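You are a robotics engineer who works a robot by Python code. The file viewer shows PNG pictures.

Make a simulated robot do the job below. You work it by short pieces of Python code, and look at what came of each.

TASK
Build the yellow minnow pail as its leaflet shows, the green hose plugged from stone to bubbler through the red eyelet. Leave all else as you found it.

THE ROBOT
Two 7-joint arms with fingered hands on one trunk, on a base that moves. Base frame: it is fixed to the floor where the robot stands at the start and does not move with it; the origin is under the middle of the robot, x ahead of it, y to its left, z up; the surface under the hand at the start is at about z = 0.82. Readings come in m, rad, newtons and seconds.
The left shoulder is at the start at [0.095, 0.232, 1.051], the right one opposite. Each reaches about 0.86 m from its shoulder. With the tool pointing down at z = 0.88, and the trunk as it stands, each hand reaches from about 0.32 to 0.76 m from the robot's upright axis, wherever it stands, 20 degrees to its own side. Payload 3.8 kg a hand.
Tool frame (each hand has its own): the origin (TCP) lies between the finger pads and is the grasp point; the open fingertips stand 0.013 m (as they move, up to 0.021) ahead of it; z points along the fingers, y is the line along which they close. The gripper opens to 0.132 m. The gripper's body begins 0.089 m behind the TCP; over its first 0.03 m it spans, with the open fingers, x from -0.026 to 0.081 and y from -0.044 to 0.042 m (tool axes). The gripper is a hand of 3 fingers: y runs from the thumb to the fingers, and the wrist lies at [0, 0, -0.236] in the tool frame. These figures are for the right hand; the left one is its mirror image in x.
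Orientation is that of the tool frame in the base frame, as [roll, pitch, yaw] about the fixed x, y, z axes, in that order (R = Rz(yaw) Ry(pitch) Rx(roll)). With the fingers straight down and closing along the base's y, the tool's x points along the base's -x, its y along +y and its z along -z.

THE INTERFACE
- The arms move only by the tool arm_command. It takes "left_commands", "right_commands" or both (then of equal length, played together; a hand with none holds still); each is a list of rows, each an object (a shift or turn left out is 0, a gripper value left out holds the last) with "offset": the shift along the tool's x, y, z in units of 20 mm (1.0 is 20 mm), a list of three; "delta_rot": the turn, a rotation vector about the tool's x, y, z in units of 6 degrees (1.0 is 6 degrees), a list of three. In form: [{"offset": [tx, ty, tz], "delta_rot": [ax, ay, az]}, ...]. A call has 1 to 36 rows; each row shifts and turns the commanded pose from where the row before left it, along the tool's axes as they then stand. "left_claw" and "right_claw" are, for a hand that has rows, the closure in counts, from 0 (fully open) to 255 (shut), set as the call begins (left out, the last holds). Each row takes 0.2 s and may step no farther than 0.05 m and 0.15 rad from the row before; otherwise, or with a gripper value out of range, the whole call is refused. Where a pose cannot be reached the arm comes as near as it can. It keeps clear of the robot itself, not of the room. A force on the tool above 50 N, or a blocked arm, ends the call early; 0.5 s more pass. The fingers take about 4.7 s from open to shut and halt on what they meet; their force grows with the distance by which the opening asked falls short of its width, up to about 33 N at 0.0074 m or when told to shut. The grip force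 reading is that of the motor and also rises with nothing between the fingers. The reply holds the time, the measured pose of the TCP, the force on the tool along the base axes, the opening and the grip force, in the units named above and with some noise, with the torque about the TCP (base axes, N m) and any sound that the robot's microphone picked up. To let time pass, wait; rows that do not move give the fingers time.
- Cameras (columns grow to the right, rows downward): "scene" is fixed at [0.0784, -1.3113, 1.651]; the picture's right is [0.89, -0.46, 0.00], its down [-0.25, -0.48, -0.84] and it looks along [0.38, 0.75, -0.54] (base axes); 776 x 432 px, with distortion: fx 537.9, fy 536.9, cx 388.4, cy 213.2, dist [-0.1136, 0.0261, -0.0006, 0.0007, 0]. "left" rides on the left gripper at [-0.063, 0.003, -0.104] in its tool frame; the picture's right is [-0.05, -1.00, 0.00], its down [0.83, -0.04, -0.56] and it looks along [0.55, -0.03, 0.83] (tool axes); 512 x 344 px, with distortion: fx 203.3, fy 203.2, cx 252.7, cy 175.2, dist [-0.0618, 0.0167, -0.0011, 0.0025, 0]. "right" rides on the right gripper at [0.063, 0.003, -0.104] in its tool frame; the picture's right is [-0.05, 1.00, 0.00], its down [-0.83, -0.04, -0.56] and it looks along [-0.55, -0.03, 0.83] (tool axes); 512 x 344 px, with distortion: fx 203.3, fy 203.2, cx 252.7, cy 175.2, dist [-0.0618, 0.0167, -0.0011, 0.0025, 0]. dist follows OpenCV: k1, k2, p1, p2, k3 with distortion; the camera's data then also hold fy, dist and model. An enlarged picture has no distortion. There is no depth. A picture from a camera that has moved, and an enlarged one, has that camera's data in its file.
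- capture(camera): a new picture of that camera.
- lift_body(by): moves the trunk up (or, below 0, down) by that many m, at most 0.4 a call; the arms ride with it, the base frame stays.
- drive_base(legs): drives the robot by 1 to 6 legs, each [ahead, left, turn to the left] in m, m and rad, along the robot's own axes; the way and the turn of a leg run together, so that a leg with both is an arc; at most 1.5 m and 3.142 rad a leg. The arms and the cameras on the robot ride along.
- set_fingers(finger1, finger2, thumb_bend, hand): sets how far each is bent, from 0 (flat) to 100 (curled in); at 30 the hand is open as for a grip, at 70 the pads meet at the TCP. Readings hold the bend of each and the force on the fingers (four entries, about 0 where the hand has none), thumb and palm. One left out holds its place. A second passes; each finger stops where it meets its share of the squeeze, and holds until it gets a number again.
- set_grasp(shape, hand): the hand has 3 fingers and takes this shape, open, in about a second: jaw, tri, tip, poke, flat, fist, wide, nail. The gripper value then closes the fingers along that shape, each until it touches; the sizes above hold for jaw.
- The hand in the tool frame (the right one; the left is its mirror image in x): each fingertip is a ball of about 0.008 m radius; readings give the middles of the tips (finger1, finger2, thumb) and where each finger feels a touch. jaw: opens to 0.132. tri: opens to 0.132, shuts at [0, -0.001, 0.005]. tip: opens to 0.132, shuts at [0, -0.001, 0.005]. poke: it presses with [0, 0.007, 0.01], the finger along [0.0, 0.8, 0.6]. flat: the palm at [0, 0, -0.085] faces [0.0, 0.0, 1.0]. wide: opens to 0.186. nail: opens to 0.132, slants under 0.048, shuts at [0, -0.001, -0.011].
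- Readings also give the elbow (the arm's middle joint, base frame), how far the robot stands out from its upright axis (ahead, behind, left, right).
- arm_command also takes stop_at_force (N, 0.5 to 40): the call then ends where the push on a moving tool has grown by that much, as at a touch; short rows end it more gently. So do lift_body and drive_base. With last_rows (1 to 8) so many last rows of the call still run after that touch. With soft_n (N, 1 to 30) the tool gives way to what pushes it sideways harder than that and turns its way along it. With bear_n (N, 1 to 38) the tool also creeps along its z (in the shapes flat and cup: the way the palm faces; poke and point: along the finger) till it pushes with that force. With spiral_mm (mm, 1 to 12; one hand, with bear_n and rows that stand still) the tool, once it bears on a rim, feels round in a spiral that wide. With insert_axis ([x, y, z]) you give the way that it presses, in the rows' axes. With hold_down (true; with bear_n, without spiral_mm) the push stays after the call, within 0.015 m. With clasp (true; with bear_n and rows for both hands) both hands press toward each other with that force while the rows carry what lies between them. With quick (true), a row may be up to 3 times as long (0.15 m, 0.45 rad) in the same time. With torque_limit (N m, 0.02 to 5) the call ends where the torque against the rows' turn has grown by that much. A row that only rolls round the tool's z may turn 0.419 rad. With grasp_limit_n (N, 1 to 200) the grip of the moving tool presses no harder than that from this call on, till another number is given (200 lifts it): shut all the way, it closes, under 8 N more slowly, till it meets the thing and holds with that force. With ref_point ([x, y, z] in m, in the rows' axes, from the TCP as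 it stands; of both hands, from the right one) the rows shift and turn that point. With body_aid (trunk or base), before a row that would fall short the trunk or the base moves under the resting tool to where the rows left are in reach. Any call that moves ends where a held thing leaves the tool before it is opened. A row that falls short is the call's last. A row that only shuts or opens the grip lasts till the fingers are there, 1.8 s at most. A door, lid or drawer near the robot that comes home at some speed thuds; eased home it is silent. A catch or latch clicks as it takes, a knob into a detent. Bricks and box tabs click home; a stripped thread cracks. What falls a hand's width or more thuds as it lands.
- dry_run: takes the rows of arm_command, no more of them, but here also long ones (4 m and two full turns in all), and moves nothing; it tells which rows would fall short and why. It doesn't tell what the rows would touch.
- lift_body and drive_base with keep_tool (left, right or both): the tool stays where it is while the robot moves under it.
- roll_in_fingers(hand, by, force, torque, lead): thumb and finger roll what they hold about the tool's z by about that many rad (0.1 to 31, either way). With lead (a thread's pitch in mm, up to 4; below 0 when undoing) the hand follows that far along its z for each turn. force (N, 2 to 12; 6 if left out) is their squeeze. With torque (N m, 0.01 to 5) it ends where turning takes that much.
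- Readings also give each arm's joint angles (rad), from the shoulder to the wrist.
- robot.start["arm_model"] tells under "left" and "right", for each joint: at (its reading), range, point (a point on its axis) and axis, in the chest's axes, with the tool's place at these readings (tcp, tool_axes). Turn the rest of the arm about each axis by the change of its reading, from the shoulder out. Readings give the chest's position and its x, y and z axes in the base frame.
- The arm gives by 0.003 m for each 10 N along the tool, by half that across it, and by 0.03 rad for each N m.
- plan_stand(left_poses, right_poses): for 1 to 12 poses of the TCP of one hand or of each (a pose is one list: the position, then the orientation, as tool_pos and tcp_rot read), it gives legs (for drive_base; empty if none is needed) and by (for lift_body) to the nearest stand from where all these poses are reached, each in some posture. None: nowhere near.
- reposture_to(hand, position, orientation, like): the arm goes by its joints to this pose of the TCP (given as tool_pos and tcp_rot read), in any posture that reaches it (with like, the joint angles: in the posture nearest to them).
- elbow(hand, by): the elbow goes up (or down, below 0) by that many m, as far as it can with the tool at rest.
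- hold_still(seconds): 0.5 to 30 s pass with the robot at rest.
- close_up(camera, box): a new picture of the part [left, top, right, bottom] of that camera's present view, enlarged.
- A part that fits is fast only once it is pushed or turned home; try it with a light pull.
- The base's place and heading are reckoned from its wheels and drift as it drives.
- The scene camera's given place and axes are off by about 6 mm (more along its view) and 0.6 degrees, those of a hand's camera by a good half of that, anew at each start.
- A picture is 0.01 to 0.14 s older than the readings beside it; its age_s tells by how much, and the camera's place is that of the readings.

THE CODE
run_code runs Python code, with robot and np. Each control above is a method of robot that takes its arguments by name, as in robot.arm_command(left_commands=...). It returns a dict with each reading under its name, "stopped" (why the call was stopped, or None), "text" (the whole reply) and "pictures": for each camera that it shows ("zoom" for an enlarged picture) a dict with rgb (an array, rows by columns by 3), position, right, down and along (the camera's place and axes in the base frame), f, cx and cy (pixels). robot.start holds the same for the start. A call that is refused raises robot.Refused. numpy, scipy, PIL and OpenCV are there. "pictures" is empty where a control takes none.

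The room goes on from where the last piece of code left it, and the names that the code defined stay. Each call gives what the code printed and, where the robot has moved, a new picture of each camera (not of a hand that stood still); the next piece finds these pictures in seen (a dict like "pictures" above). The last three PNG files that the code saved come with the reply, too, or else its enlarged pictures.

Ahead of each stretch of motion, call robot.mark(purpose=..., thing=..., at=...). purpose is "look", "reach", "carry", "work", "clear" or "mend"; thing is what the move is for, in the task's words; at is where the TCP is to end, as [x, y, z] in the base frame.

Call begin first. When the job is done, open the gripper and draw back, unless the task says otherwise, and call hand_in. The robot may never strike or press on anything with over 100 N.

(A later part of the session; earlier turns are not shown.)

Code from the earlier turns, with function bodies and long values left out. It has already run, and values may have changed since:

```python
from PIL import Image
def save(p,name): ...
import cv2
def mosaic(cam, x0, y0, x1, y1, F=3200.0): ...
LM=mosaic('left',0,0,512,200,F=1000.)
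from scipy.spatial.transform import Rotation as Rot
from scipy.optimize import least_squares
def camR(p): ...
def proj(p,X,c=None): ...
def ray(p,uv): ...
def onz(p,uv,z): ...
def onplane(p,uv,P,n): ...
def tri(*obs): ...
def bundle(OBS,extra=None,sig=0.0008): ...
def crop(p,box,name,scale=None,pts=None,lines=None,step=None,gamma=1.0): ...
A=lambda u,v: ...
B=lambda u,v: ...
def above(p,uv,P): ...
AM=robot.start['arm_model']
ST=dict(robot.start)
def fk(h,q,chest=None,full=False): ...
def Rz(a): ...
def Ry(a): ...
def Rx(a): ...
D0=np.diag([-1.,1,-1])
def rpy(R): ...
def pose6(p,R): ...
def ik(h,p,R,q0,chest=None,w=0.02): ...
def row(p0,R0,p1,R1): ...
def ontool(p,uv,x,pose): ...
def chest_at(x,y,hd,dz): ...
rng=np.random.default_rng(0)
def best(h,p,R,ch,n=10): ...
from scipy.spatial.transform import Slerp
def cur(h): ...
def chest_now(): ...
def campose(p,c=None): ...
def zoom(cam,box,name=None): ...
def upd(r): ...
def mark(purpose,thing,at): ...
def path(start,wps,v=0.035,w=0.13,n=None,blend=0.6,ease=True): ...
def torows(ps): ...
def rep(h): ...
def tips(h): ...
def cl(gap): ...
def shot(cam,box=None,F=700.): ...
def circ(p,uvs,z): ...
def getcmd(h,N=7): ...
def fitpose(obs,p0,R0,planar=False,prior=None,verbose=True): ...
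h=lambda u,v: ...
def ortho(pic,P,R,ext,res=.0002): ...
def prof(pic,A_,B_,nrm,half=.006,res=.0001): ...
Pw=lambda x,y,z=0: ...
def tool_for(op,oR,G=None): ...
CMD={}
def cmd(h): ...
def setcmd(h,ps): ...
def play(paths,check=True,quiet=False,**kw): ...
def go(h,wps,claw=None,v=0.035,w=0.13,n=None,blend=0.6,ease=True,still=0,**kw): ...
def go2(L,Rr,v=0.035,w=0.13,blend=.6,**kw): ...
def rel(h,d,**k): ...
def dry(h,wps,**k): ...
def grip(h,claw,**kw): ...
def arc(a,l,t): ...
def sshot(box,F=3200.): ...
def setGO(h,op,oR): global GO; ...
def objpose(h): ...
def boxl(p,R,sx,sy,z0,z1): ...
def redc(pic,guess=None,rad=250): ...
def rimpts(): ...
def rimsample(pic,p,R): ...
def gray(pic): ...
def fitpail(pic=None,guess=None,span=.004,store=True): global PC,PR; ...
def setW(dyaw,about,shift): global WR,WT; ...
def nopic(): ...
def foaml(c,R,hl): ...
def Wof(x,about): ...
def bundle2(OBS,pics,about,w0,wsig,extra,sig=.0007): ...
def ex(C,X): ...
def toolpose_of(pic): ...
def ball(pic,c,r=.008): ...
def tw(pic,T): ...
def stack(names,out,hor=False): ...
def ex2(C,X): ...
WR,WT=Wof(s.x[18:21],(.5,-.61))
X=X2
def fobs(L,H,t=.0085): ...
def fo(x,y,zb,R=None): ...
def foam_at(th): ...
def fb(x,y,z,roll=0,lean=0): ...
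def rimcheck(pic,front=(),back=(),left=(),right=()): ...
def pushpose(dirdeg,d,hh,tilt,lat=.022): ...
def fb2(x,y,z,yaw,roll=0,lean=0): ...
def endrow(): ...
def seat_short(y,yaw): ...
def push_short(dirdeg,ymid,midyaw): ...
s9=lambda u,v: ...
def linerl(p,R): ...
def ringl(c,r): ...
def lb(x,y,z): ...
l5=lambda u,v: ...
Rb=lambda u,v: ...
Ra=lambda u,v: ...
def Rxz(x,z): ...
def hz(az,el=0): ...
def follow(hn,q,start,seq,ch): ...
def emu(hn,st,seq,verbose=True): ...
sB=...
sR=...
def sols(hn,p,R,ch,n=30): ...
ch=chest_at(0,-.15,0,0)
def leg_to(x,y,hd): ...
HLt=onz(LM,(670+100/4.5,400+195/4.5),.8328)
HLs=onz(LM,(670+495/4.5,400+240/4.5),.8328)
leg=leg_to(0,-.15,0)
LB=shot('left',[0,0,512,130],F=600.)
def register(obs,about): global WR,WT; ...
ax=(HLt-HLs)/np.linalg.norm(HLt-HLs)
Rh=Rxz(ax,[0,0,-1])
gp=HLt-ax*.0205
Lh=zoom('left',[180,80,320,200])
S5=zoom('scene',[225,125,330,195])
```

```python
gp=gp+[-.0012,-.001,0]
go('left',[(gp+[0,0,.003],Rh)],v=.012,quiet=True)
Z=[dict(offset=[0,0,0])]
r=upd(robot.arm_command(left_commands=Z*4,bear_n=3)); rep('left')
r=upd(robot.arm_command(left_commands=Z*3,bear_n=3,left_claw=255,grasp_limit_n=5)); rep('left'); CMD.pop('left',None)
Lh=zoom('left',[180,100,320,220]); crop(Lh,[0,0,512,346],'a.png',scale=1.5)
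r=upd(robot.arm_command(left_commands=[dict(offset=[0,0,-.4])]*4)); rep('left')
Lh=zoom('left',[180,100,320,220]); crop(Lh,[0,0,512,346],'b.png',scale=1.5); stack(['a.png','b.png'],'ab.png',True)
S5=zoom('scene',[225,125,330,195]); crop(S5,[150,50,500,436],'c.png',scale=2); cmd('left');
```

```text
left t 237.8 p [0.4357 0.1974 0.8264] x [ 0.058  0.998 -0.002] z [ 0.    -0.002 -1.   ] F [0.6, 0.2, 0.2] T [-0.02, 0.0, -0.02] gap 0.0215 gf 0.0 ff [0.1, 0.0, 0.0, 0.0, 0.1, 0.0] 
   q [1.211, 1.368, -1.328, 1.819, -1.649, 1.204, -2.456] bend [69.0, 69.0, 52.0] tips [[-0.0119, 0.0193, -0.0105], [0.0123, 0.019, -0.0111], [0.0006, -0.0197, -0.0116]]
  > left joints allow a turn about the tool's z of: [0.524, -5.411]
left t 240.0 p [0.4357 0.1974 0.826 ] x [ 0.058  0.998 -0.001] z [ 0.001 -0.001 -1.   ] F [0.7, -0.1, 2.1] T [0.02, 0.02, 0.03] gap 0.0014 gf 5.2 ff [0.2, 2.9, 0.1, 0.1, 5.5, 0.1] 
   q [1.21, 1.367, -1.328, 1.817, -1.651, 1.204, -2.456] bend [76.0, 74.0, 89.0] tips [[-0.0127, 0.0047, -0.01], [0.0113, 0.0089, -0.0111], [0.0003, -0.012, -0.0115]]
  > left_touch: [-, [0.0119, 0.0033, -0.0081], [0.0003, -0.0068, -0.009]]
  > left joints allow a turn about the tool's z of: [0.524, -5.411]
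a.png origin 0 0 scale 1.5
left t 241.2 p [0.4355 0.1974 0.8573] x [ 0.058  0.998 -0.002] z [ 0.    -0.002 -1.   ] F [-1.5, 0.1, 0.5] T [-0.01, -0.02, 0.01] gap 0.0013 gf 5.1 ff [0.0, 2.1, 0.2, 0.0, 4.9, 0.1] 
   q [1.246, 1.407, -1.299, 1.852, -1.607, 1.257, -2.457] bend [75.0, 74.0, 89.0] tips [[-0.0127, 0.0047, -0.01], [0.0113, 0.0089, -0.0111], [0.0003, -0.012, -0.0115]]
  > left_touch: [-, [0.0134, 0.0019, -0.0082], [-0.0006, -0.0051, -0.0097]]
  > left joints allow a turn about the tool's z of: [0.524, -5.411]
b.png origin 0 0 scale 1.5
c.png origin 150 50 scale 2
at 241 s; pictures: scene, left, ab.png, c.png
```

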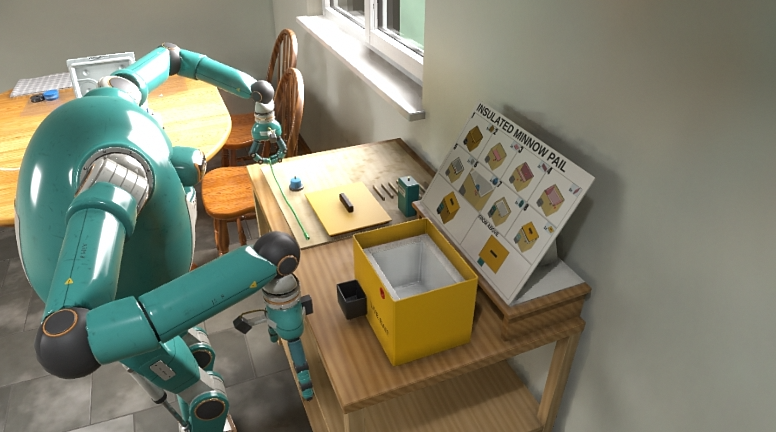

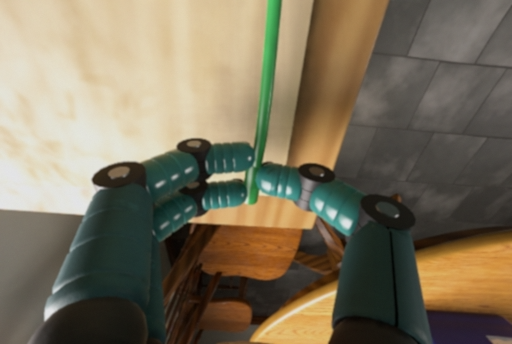

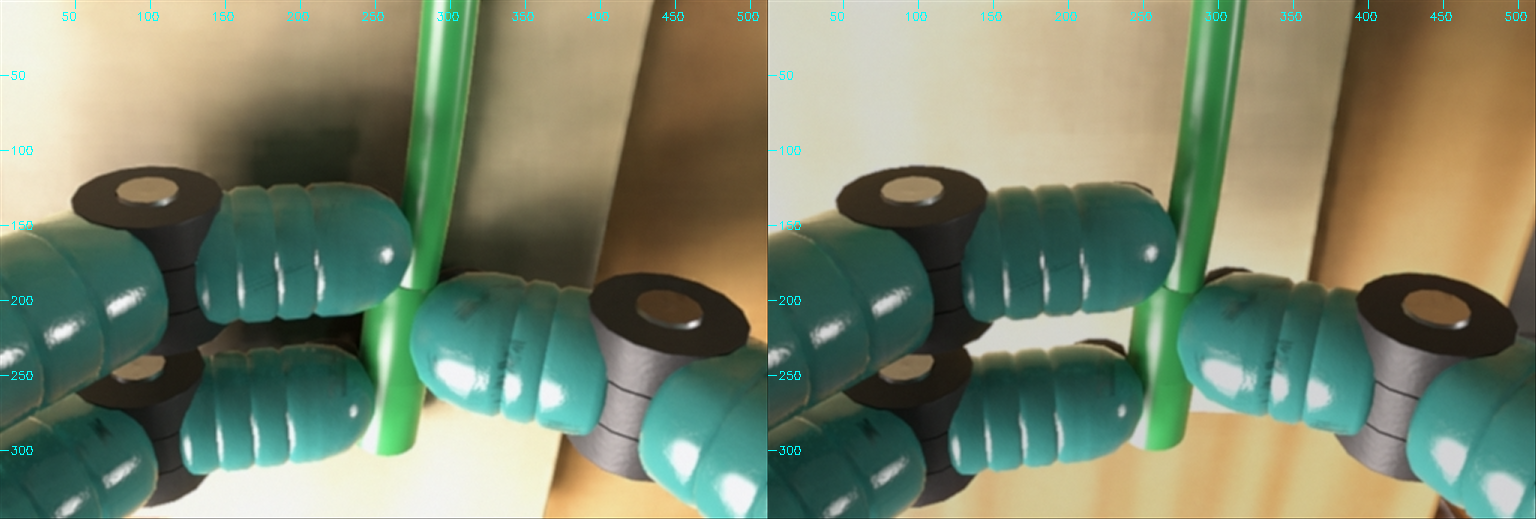

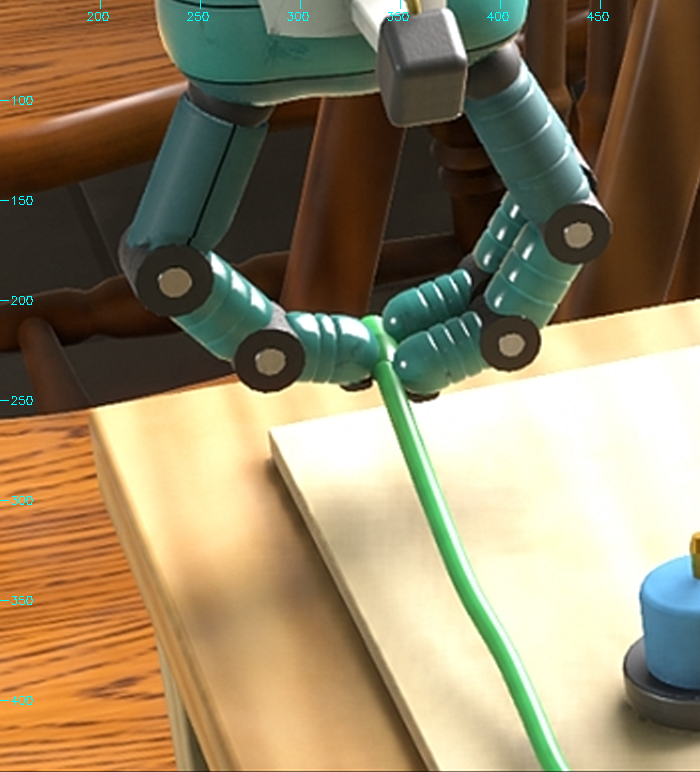

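```python
SN=np.array([.4724,.0571,.8715]); TIP=np.array([.021,-.0005,-.0075])
Rp=Rxz([0,0,-1],hz(-70))
tp=SN+[0,0,.006]-Rp@TIP
mark('carry','green hose',tp-[0,0,.016])
p,R=cmd('left'); Rm=Slerp([0,1],Rot.from_matrix([R,Rp]))([.45,.95]).as_matrix()
go('left',[([.445,.15,.925],Rm[0]),(tp+[-.003,.012,.028],Rm[1]),(tp,Rp)],v=.02,w=.11)
print(ST['left_elbow'])
def plugviews(P,hn='left',half=.02,extra=None):
    out=[]
    for cam in ['scene',hn]+([extra] if extra else []):
        full=zoom(cam,[0,0,776,432] if cam=='scene' else [0,0,512,344]); o,Rc=campose(full); q=(np.array(P)-o)@Rc; x,y=q[0]/q[2],q[1]/q[2]; r2=x*x+y*y
        if cam=='scene': k=1-.1136*r2+.0261*r2*r2; u,v=388.4+537.9*x*k,213.2+536.9*y*k; w,h_=129,72; W_,H_=776,432
        else: k=1-.0618*r2+.0167*r2*r2; u,v=252.7+203.3*x*k,175.2+203.2*y*k; w=max(85,203*2*half/q[2]*1.5); h_=w*.67; W_,H_=512,344
        u=np.clip(u,w/2,W_-w/2); v=np.clip(v,h_/2,H_-h_/2)
        z=zoom(cam,[u-w/2,v-h_/2,u+w/2,v+h_/2]); z['W']=(WR.copy(),WT.copy()); c=proj(z,P); hp=int(half/q[2]*z['f'])
        z['o']=np.array([int(c[0])-hp,int(c[1])-hp]); z['s']=560/(2*hp)
        M=np.array([[z['s'],0,-z['o'][0]*z['s']],[0,z['s'],-z['o'][1]*z['s']]]); z['im']=cv2.warpAffine(z['rgb'],M,(560,560),flags=cv2.INTER_CUBIC); z['x0']=560*len(out); out.append(z)
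    return out
def showviews(V,name='v.png',pts=(),lines=(),gamma=1):
    ims=[]
    for z in V:
        im=(255*(z['im']/255.)**gamma).astype(np.uint8); f=lambda P: tuple(np.round((proj(z,P)-z['o'])*z['s']*16).astype(int).tolist())
        for P in pts: cv2.circle(im,f(P),48,(255,0,255),1,cv2.LINE_AA,4)
        for Ln in lines:
            for a,b in zip(Ln[:-1],Ln[1:]): cv2.line(im,f(a),f(b),(0,0,255),1,cv2.LINE_AA,4)
        ims.append(im)
    Image.fromarray(np.concatenate(ims,1)).save(name)
def px(z,u,v): return (z,np.array([u-z['x0'],v])/z['s']+z['o'])
V=plugviews(SN+[0,0,.004]); p,R=cur('left'); showviews(V,pts=[SN,p+R@TIP])
```

```text
left t 245.0 p [0.4747 0.05   0.8987] x [ 0.005 -0.    -1.   ] z [ 0.336 -0.942  0.002] F [0.8, -0.5, -0.3] T [0.0, -0.01, -0.02] gap 0.0014 gf 4.5 ff [0.1, 2.0, 0.0, 0.0, 4.8, 0.0] 
   q [0.311, 0.466, 0.162, 1.503, -1.166, 1.307, -3.019] bend [75.0, 74.0, 89.0] tips [[-0.0132, 0.0055, -0.0096], [0.0113, 0.0089, -0.0111], [0.0003, -0.012, -0.0115]]
  > left_touch: [-, [0.0121, 0.0018, -0.0071], [-0.0007, -0.0064, -0.0095]]
  > left joints allow a turn about the tool's z of: [0.0, -6.283]
[0.0996, 0.2325, 0.8908]
at 245 s; pictures: scene, left, v.png
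```

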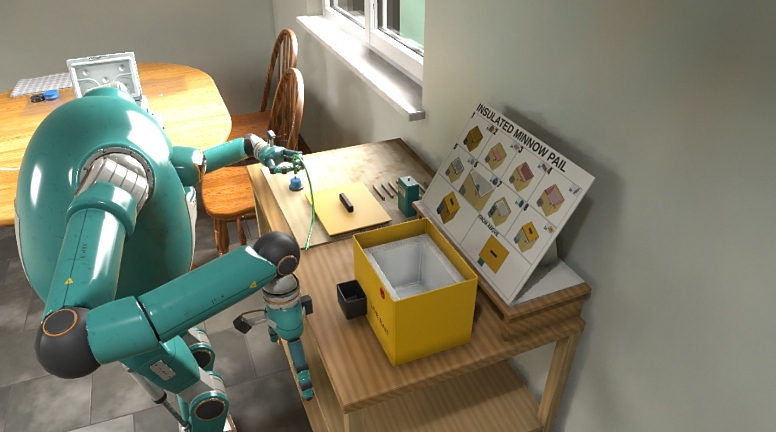

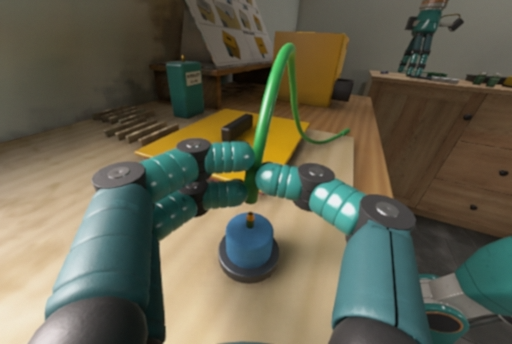

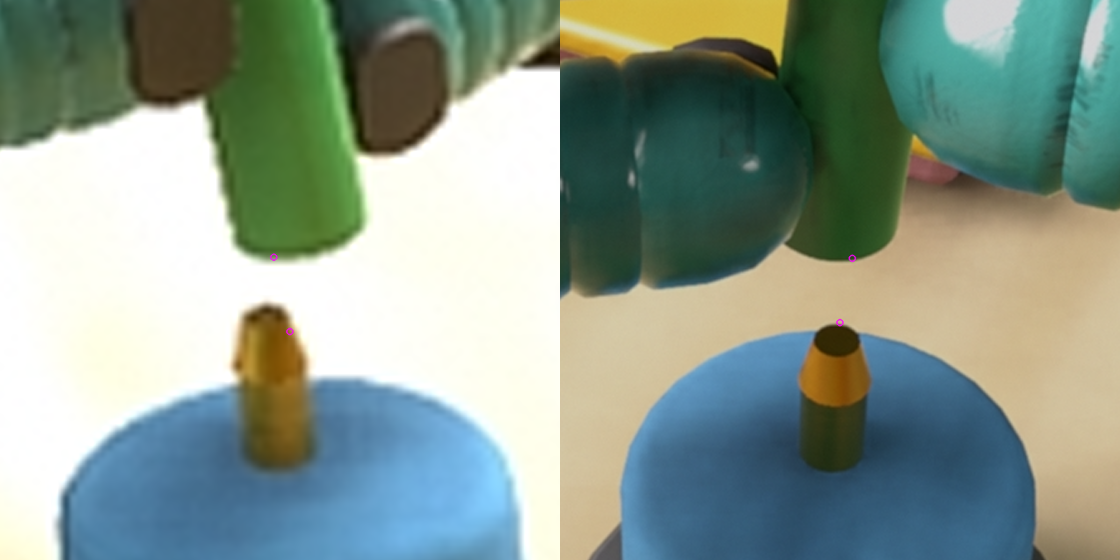

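```python
def fitplug(side,rim,P0,a0,r=.00475,neck=()):
    a0=np.array(a0,float); u=np.cross(a0,[.3,.5,.8]); u/=np.linalg.norm(u); v=np.cross(a0,u)
    def mk(x): a=a0+x[3]*u+x[4]*v; return np.array(P0)+x[:3],a/np.linalg.norm(a)
    def res(x):
        P,a=mk(x); out=[]
        for ob in side:
            o,d=ray(*ob[:2]); n=np.cross(d,a); n/=np.linalg.norm(n); out.append(abs((P-o)@n)-(ob[2] if len(ob)>2 else r))
        for ob in rim: out.append(np.linalg.norm(onplane(*ob,P,a)-P)-r)
        for ob in neck: o,d=ray(*ob); e=P-a*.027-o; out+=list((e-d*(e@d))*.5)
        return np.array(out+[x[3]*1e-4,x[4]*1e-4])*1000
    s=least_squares(res,np.zeros(5)); P,a=mk(s.x); print('tip',P,'axis',a.round(3),'res',s.fun[:-2].round(2)); return P,a
N1,e=tri(px(V[0],266,316),px(V[1],837,340)); N0,e2=tri(px(V[0],278,452),px(V[1],832,450)); T1,e3=tri(px(V[0],299,224),px(V[1],841,225)); print(N1,e,N0,e2,T1,e3)
Pt,pa=fitplug([px(V[0],210,100),px(V[0],232,232),px(V[0],335,30),px(V[0],365,208),px(V[1],783,45),px(V[1],912,142),px(V[1],899,215)],[px(V[0],285,260),px(V[0],335,248),px(V[0],250,255),px(V[1],841,261),px(V[1],880,250),px(V[1],803,253)],T1,[0,0,-1])
p,R=cur('left'); print('offset',(Pt-N1)*1000,'in tool',R.T@(Pt-p),R.T@pa); nopic()
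```

```text
[0.4716 0.0593 0.8719] [0.0002, 0.0002] [0.4715 0.0596 0.8609] [0.0002, 0.0002] [0.4733 0.0562 0.88  ] [0.0004, 0.0004]
tip [0.4737 0.0561 0.8803] axis [ 0.064  0.034 -0.997] res [-0.17 -0.07 -0.08 -0.14  0.02 -0.04 -0.11  0.07 -0.16  0.17  0.05 -0.08 -0.06]
offset [ 2.0411 -3.2792  8.4023] in tool [ 0.0184  0.001  -0.0061] [ 0.9977  0.0672 -0.0121]
at 245 s; pictures: n.png
```

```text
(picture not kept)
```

```python
TIP=R.T@(Pt-p); NL=N1.copy(); print(cmd('left')[0]-p)
Rp2=cmd('left')[1]@Rz(-2.5)
go('left',[(NL+[0,0,.0025]-Rp2@TIP,Rp2)],n=3,ease=False)
p,R=cur('left'); print('pred offset',(p+R@TIP-NL)*1000)
V=plugviews(NL+[0,0,.002]); showviews(V,pts=[NL,p+R@TIP])
```

```text
[ 0.0007  0.0002 -0.0002]
left t 247.1 p [0.4729 0.0544 0.8928] x [-0.04  -0.015 -0.999] z [ 0.336 -0.942  0.001] F [-0.8, -0.6, -0.1] T [0.0, 0.01, 0.01] gap 0.0014 gf 5.8 ff [0.1, 2.0, 0.0, 0.0, 4.8, 0.0] 
   q [0.304, 0.471, 0.157, 1.489, -1.155, 1.311, -2.993] bend [75.0, 74.0, 89.0] tips [[-0.0132, 0.0055, -0.0096], [0.0113, 0.0089, -0.0111], [0.0003, -0.012, -0.0115]]
  > left_touch: [-, [0.0128, 0.0018, -0.0084], [-0.0014, -0.0058, -0.0081]]
  > left joints allow a turn about the tool's z of: [0.0, -6.283]
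pred offset [-0.5784  0.8408  2.475 ]
at 247 s; pictures: scene, left, v.png
```

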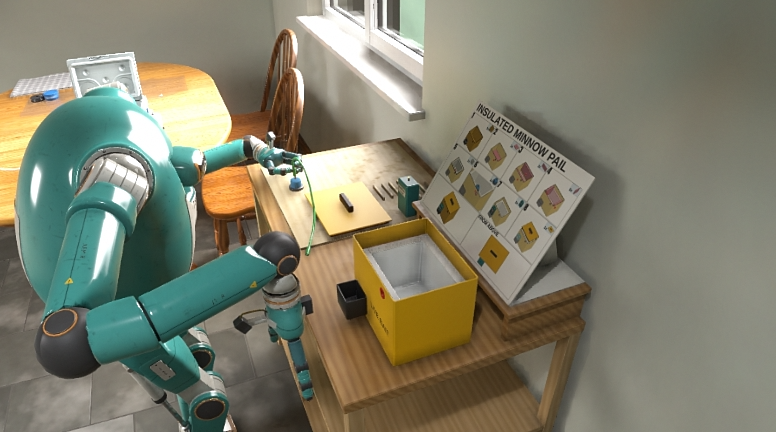

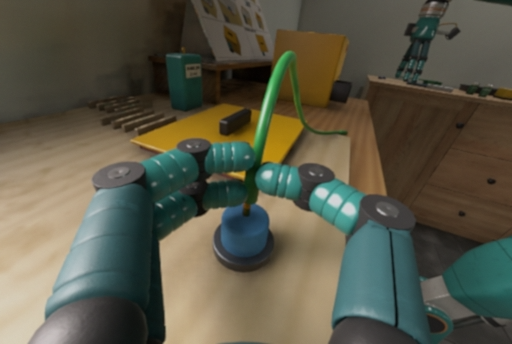

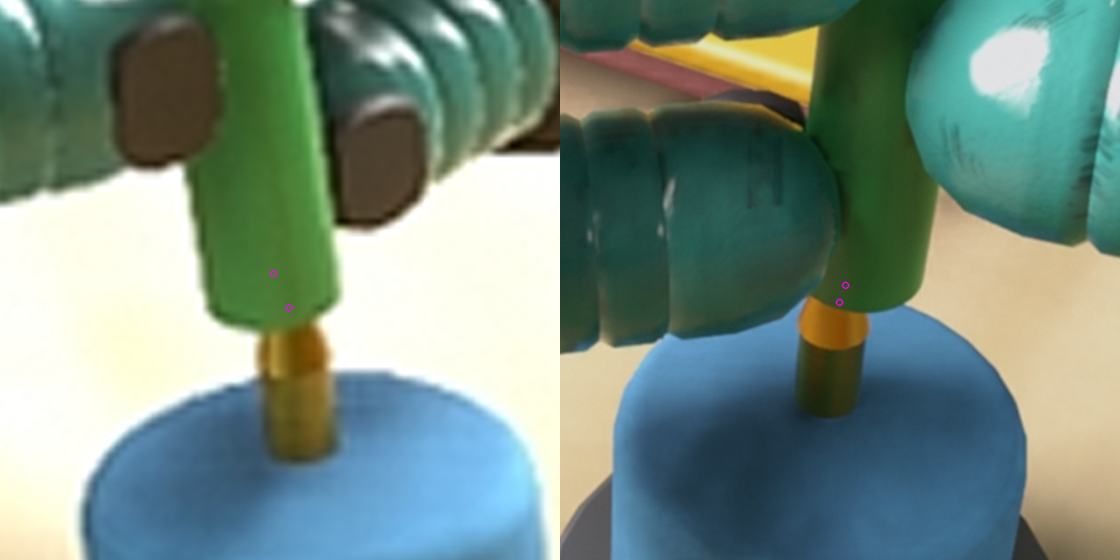

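```python
N0,e2=tri(px(V[0],301,446),px(V[1],828,396)); T1,e3=tri(px(V[0],274,295),px(V[1],866,277)); print(N0,e2,T1,e3,(T1-N0)*1000)
print(toolpose_of(V[1])[0]-cur('left')[0], cmd('left')[0]-cur('left')[0]); nopic()
```

```text
[0.4716 0.0585 0.8615] [0.0005, 0.0005] [0.4703 0.0581 0.8738] [0.0001, 0.0001] [-1.3118 -0.3838 12.311 ]
[ 0.0014 -0.002   0.0013] [ 0.0006 -0.0008  0.    ]
at 247 s; pictures: n.png
```

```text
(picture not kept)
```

```python
mark('work','green hose',cmd('left')[0]-[0,0,.012])
p,R=cmd('left')
r=go('left',[(p+[.0012,.0005,0],None),(p+[.0012,.0005,-.004],None)],n=4,ease=False,blend=0,stop_at_force=2)
V=plugviews(NL+[0,0,.002]); showviews(V); cmd('left');
```

```text
left t 248.2 p [0.4749 0.0547 0.8897] x [-0.04  -0.015 -0.999] z [ 0.335 -0.942  0.001] F [-1.0, 0.1, -1.0] T [0.02, -0.03, 0.0] gap 0.0014 gf 4.5 ff [0.2, 2.0, 0.0, 0.1, 5.0, 0.1] 
   q [0.309, 0.468, 0.155, 1.473, -1.155, 1.314, -3.005] bend [75.0, 74.0, 89.0] tips [[-0.0118, 0.005, -0.0104], [0.012, 0.0077, -0.0112], [0.0003, -0.012, -0.0115]]
  > left_touch: [-, [0.0125, 0.0017, -0.009], [-0.0001, -0.0065, -0.009]]
  > left joints allow a turn about the tool's z of: [0.0, -6.283]
at 248 s; pictures: scene, left, v.png
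```

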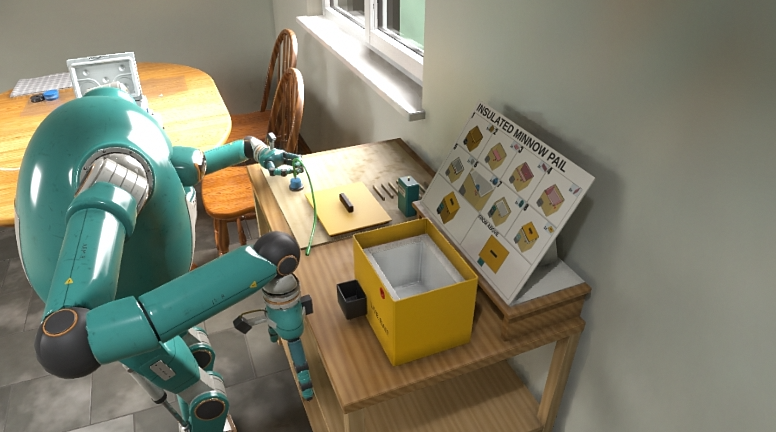

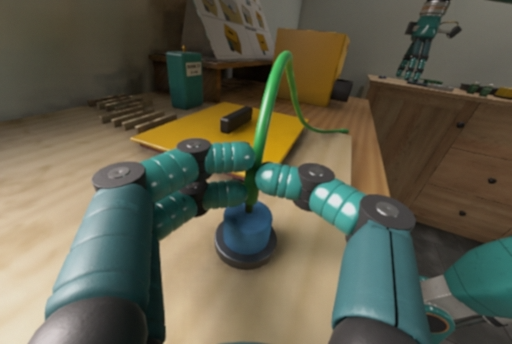

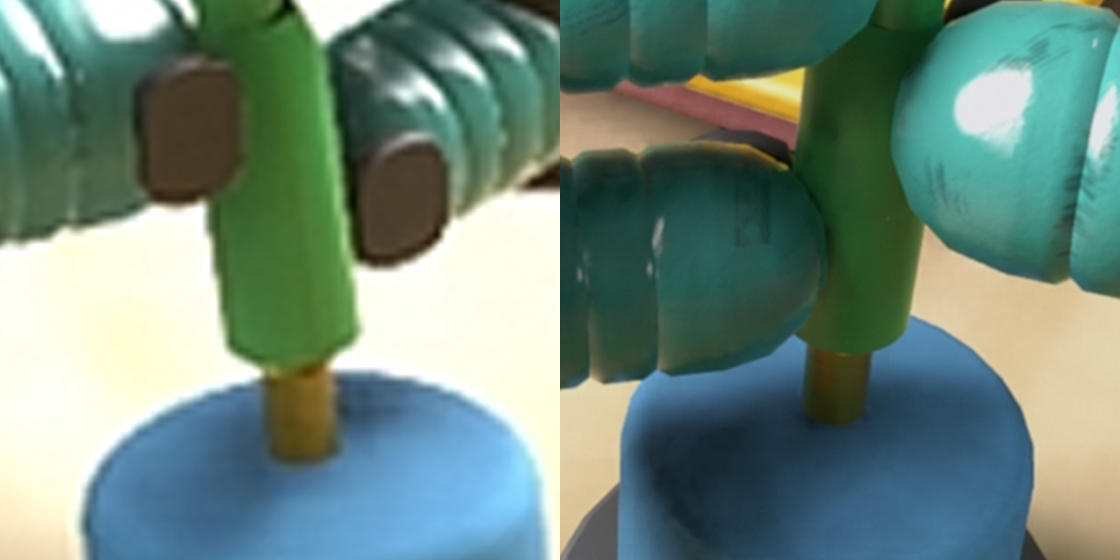

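```python
r=rel('left',[0,0,-.0105],n=7,ease=False,stop_at_force=6)
V=plugviews(NL+[0,0,.002]); showviews(V); print(cmd('left')[0])
```

```text
left t 249.9 p [0.4746 0.055  0.8836] x [-0.038 -0.014 -0.999] z [ 0.337 -0.941  0.   ] F [0.3, 0.8, 1.6] T [0.01, 0.0, 0.0] gap 0.0014 gf 4.8 ff [0.2, 2.3, 0.0, 0.1, 5.1, 0.0] 
   q [0.314, 0.436, 0.187, 1.459, -1.19, 1.347, -3.009] bend [75.0, 74.0, 89.0] tips [[-0.0118, 0.005, -0.0104], [0.0117, 0.0088, -0.0115], [0.0003, -0.012, -0.0115]]
STOPPED: stopped in row 6 (left hand): the force on the tool changed by as much as was asked; the commanded pose now lies on the row's line, as far along as the tool got
  > left_touch: [-, [0.0116, 0.0036, -0.0078], [-0.0012, -0.0056, -0.009]]
  > left joints allow a turn about the tool's z of: [0.0, -6.283]
  > stopped in row 6 (left hand): the force on the tool changed by as much as was asked; the commanded pose now lies on the row's line, as far along as the tool got
[0.4748 0.0539 0.884 ]
at 250 s; pictures: scene, left, v.png
```

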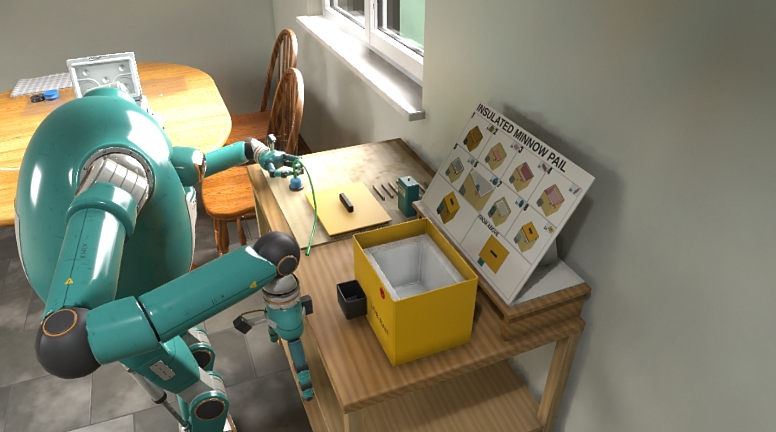

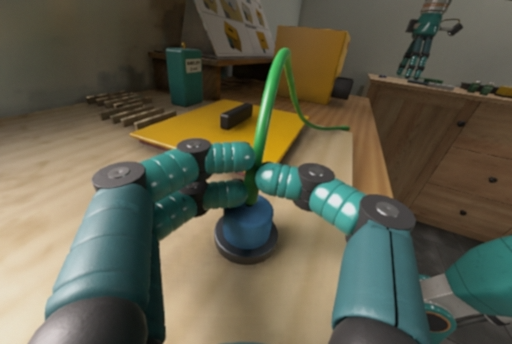

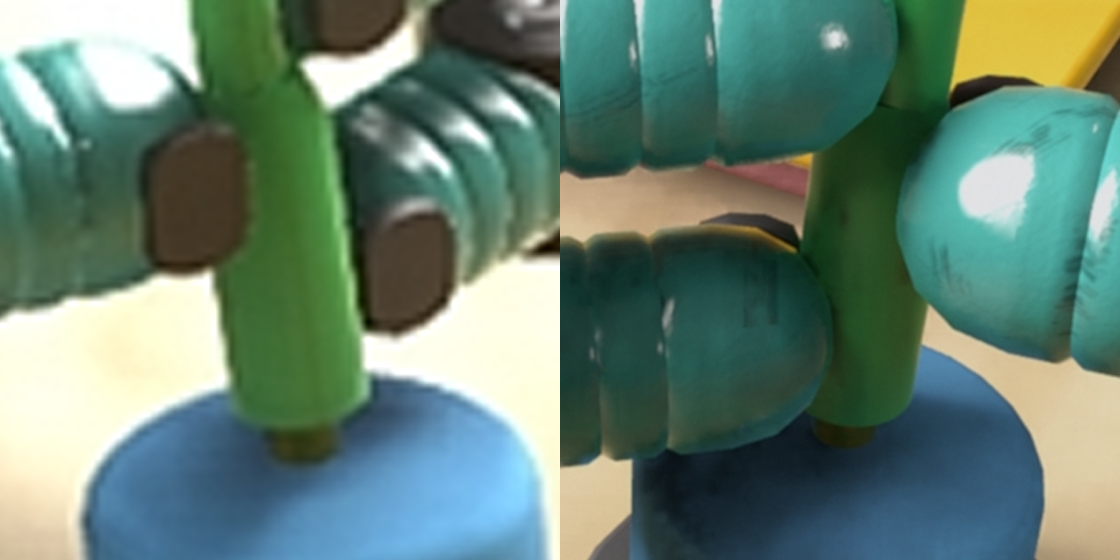

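```python
rep('left'); rep('right')
```

```text
left t 249.9 p [0.4746 0.055  0.8836] x [-0.038 -0.014 -0.999] z [ 0.337 -0.941  0.   ] F [0.3, 0.8, 1.6] T [0.01, 0.0, 0.0] gap 0.0014 gf 4.8 ff [0.2, 2.3, 0.0, 0.1, 5.1, 0.0] 
   q [0.314, 0.436, 0.187, 1.459, -1.19, 1.347, -3.009] bend [75.0, 74.0, 89.0] tips [[-0.0118, 0.005, -0.0104], [0.0117, 0.0088, -0.0115], [0.0003, -0.012, -0.0115]]
STOPPED: stopped in row 6 (left hand): the force on the tool changed by as much as was asked; the commanded pose now lies on the row's line, as far along as the tool got
  > left_touch: [-, [0.0116, 0.0036, -0.0078], [-0.0012, -0.0056, -0.009]]
  > left joints allow a turn about the tool's z of: [0.0, -6.283]
  > stopped in row 6 (left hand): the force on the tool changed by as much as was asked; the commanded pose now lies on the row's line, as far along as the tool got
right t 249.9 p [ 0.2197 -0.6676  0.9206] x [-1.     0.006  0.001] z [-0.001 -0.001 -1.   ] F [0.0, 0.2, -0.3] T [0.0, 0.01, 0.01] gap 0.1318 gf 0.1 ff [0.0, 0.0, 0.1, 0.0, 0.1, 0.0] 
   q [-0.592, 1.297, 0.768, 2.131, 1.473, -1.655, -1.356] bend [30.0, 30.0, 30.0] tips [[0.012, 0.0741, 0.0052], [-0.0117, 0.0743, 0.0048], [0.0001, -0.0746, 0.0046]]
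STOPPED: stopped in row 6 (left hand): the force on the tool changed by as much as was asked; the commanded pose now lies on the row's line, as far along as the tool got
  > left_touch: [-, [0.0116, 0.0036, -0.0078], [-0.0012, -0.0056, -0.009]]
  > left joints allow a turn about the tool's z of: [0.0, -6.283]
  > stopped in row 6 (left hand): the force on the tool changed by as much as was asked; the commanded pose now lies on the row's line, as far along as the tool got
at 250 s; pictures: none, as the robot has not moved
```

```python
V=plugviews(NL,'left',.03); showviews(V,'v.png',pts=[NL],gamma=.8)
p=robot.capture(camera='scene')['pictures']['scene']; Image.fromarray(cv2.resize(p['rgb'],None,fx=1.7,fy=1.7,interpolation=cv2.INTER_CUBIC)).save('s.png')
```

```text
at 250 s; pictures: v.png, s.png
```

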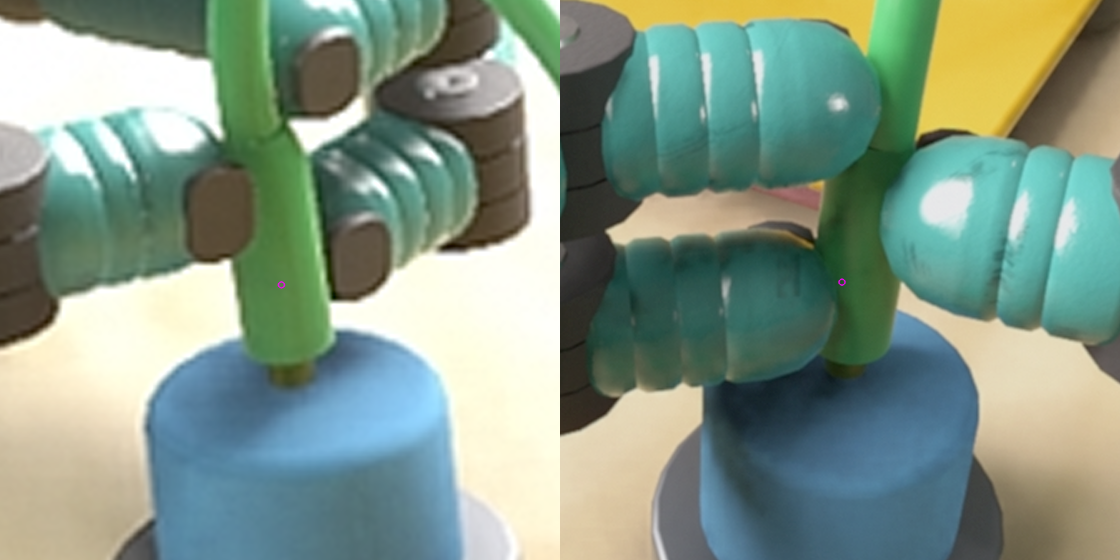

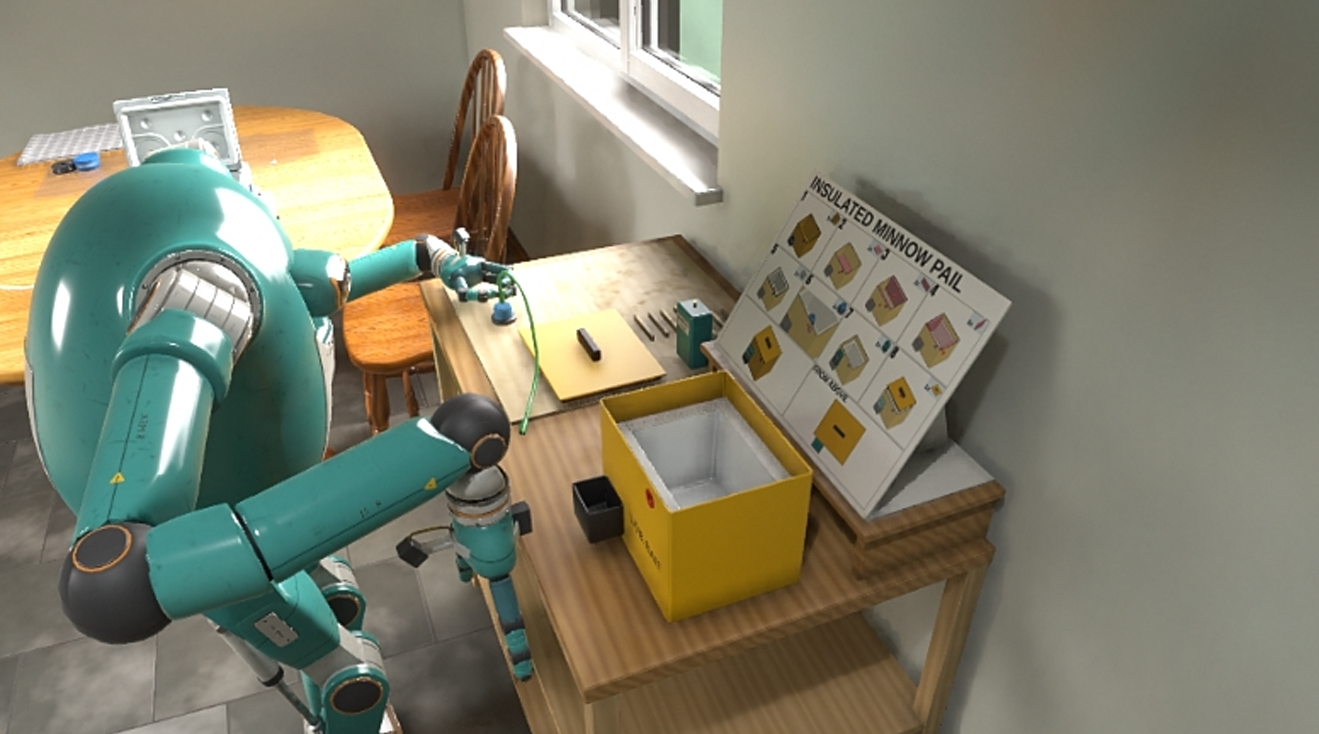

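```python
p0,R0=cmd('left'); print(p0)
mark('work','green hose plug onto the air stone',p0+[0,0,-.004])
r=go('left',[(p0+[0,0,-.0045],None)],n=6,ease=False,claw=255,grasp_limit_n=10,stop_at_force=14,still=2)
V=plugviews(NL,'left',.03); showviews(V,'v.png',pts=[NL],gamma=.8)
```

```text
[0.4748 0.0539 0.884 ]
left t 251.8 p [0.4738 0.0543 0.8815] x [-0.038 -0.016 -0.999] z [ 0.337 -0.942  0.002] F [0.4, -0.3, 4.4] T [0.06, 0.03, -0.01] gap 0.0008 gf 9.6 ff [1.0, 4.9, 0.0, 0.0, 8.5, 0.1] 
   q [0.318, 0.417, 0.209, 1.454, -1.21, 1.368, -3.007] bend [76.0, 74.0, 89.0] tips [[-0.0118, 0.005, -0.0104], [0.0119, 0.0084, -0.0109], [0.0003, -0.012, -0.0115]]
  > left_touch: [[-0.0073, 0.0002, -0.0079], [0.0134, 0.0028, -0.0068], [-0.0016, -0.0056, -0.0087]]
  > left joints allow a turn about the tool's z of: [0.0, -6.283]
at 252 s; pictures: scene, v.png
```

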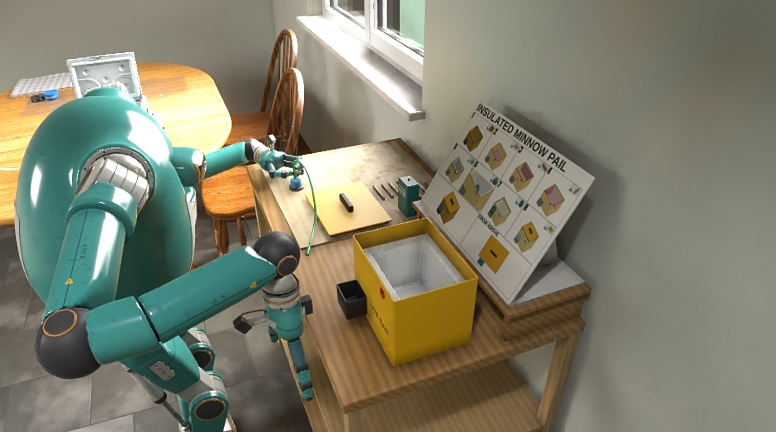

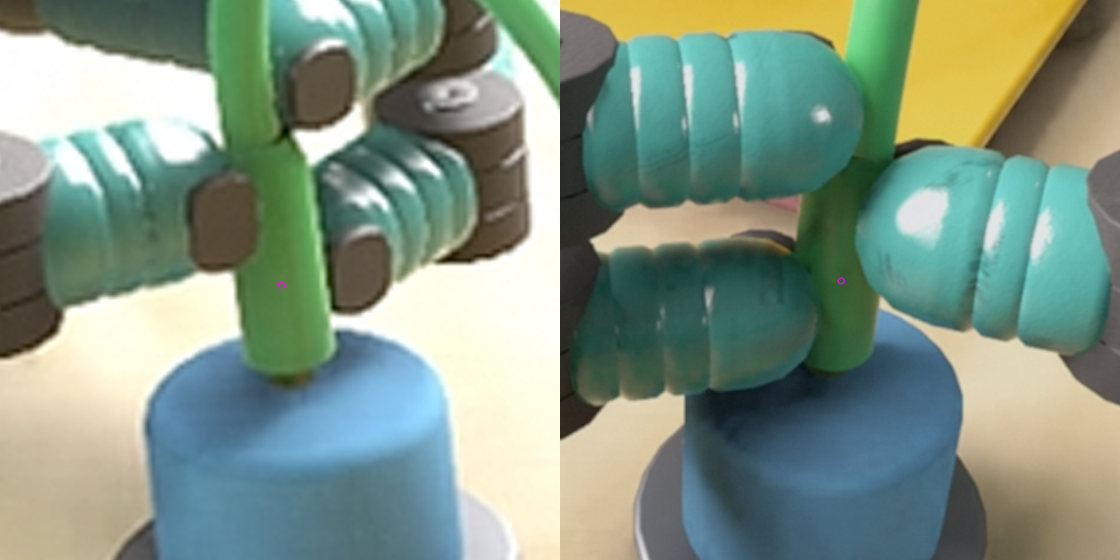

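```python
p0,R0=cmd('left'); print(p0)
r=go('left',[(p0+[0,0,-.005],None)],n=6,ease=False,stop_at_force=12,still=2)
V=plugviews(NL,'left',.03); showviews(V,'v.png',pts=[NL],gamma=.8)
```

```text
[0.4748 0.0539 0.8795]
left t 253.6 p [0.4755 0.0533 0.879 ] x [-0.035 -0.016 -0.999] z [ 0.339 -0.941  0.003] F [-0.1, 0.9, 9.6] T [0.02, 0.04, -0.03] gap 0.0008 gf 9.8 ff [1.1, 4.4, 0.1, 0.0, 9.3, 0.1] 
   q [0.328, 0.38, 0.25, 1.438, -1.253, 1.407, -3.011] bend [76.0, 74.0, 89.0] tips [[-0.0118, 0.005, -0.0104], [0.0119, 0.0084, -0.0109], [0.0003, -0.012, -0.0115]]
  > left_touch: [[-0.0074, -0.0004, -0.0079], [0.0136, 0.0026, -0.0072], [-0.0009, -0.0056, -0.0064]]
  > left joints allow a turn about the tool's z of: [0.0, -6.283]
  > heard: snap
at 254 s; pictures: scene, left, v.png
```

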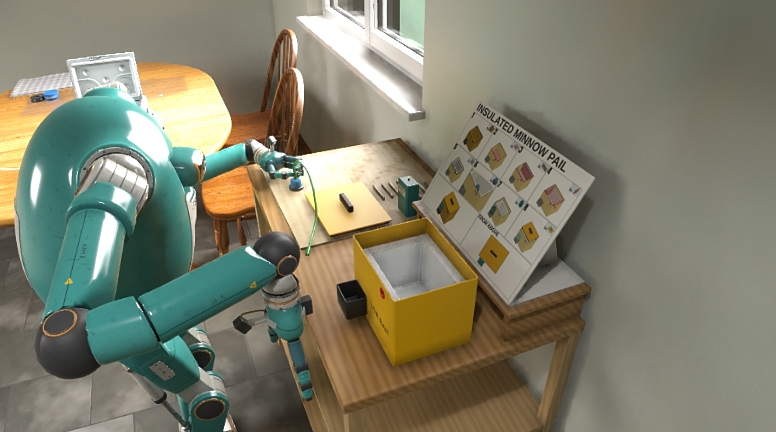

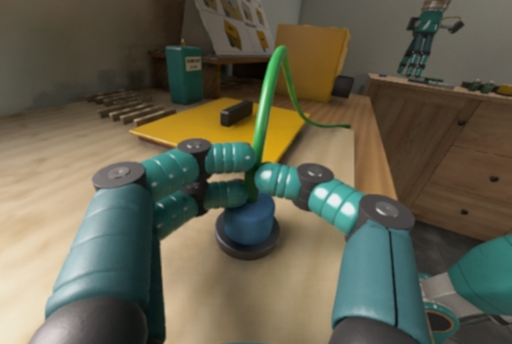

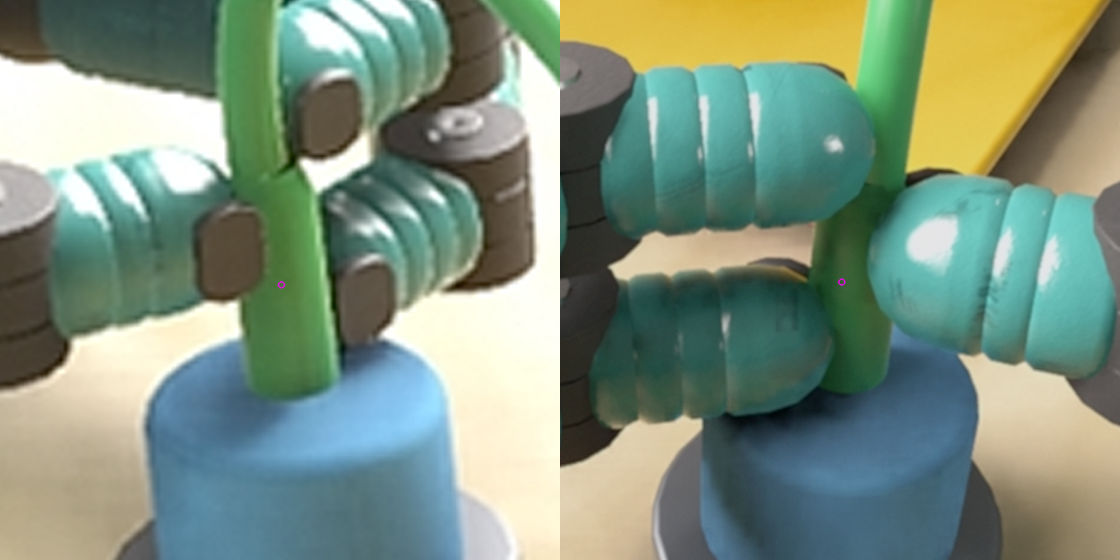

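```python
p0,R0=cmd('left'); print(p0)
tg=np.r_[p0[:2],0.887]
mark('work','green hose plug on the air stone (light pull)',tg)
r=go('left',[(tg,None)],n=5,still=2)
V=plugviews(NL-[0,0,.015],'left',.045); showviews(V,'v.png',pts=[NL],gamma=.8)
```

```text
[0.4748 0.0539 0.8745]
left t 255.0 p [0.4743 0.0544 0.8877] x [-0.036 -0.014 -0.999] z [ 0.337 -0.941  0.001] F [0.1, 0.4, -0.5] T [-0.01, 0.02, -0.02] gap 0.0007 gf 10.5 ff [0.4, 4.2, 0.0, 0.0, 8.9, 0.1] 
   q [0.328, 0.374, 0.267, 1.475, -1.269, 1.412, -2.971] bend [76.0, 74.0, 89.0] tips [[-0.0118, 0.005, -0.0104], [0.0119, 0.0084, -0.0109], [0.0003, -0.012, -0.0115]]
  > left_touch: [[-0.0059, -0.0005, -0.0089], [0.013, 0.0023, -0.0064], [-0.0005, -0.0059, -0.0081]]
  > left joints allow a turn about the tool's z of: [0.0, -6.283]
at 255 s; pictures: scene, left, v.png
```

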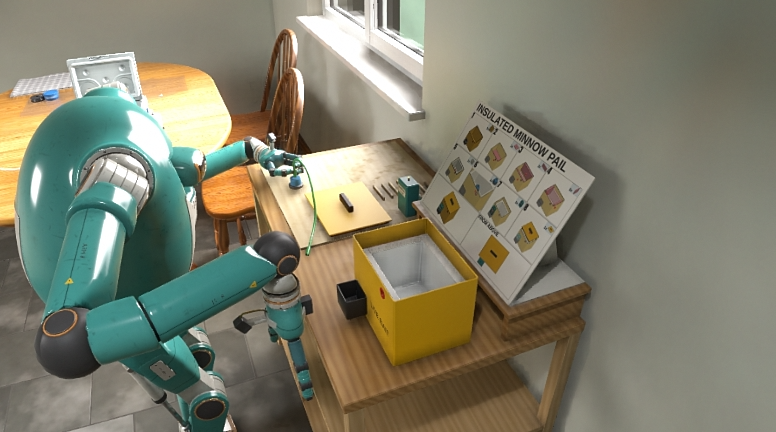

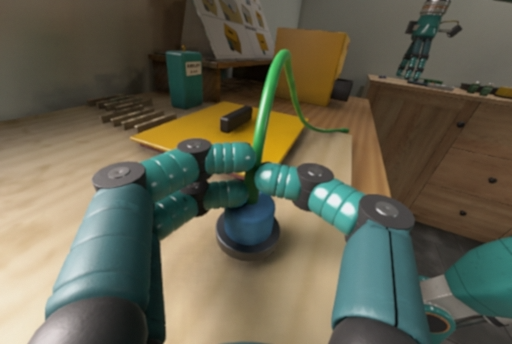

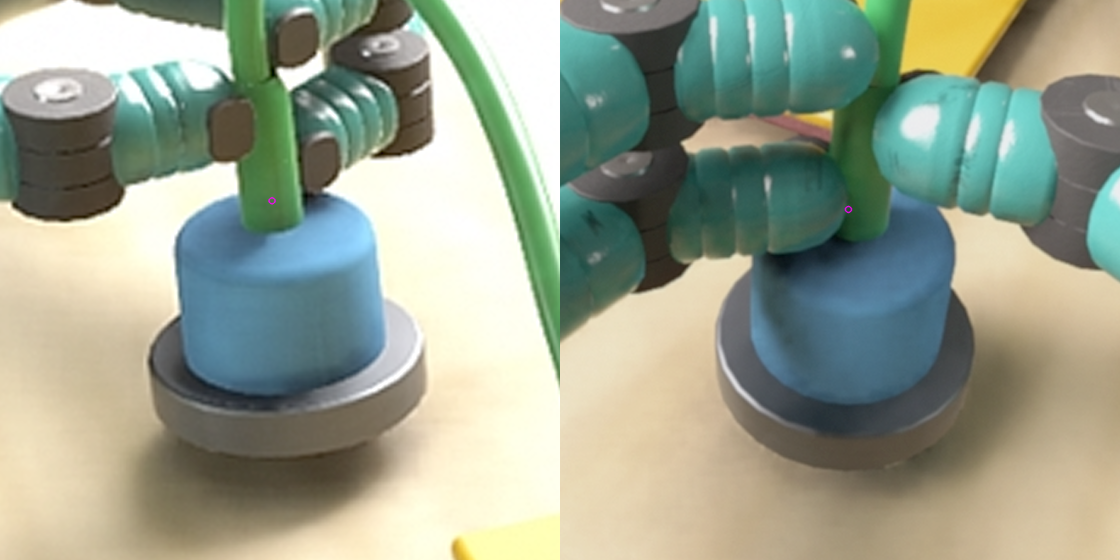

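```python
S=sshot([270,140,350,270]); Lp=shot('left',[240,30,380,160],F=1200.)
print(S['rgb'].shape,Lp['rgb'].shape)
crop(S,[0,0,S['rgb'].shape[1],S['rgb'].shape[0]],'a.png')
crop(Lp,[0,0,Lp['rgb'].shape[1],Lp['rgb'].shape[0]],'b.png')
p=robot.capture(camera='right')['pictures']['right']; Image.fromarray(p['rgb']).save('c.png')
```

```text
(1169, 778, 3) (945, 976, 3)
a.png origin 0 0 scale 0.8554319931565441
b.png origin 0 0 scale 1.0582010582010581
at 255 s; pictures: a.png, b.png, c.png
```

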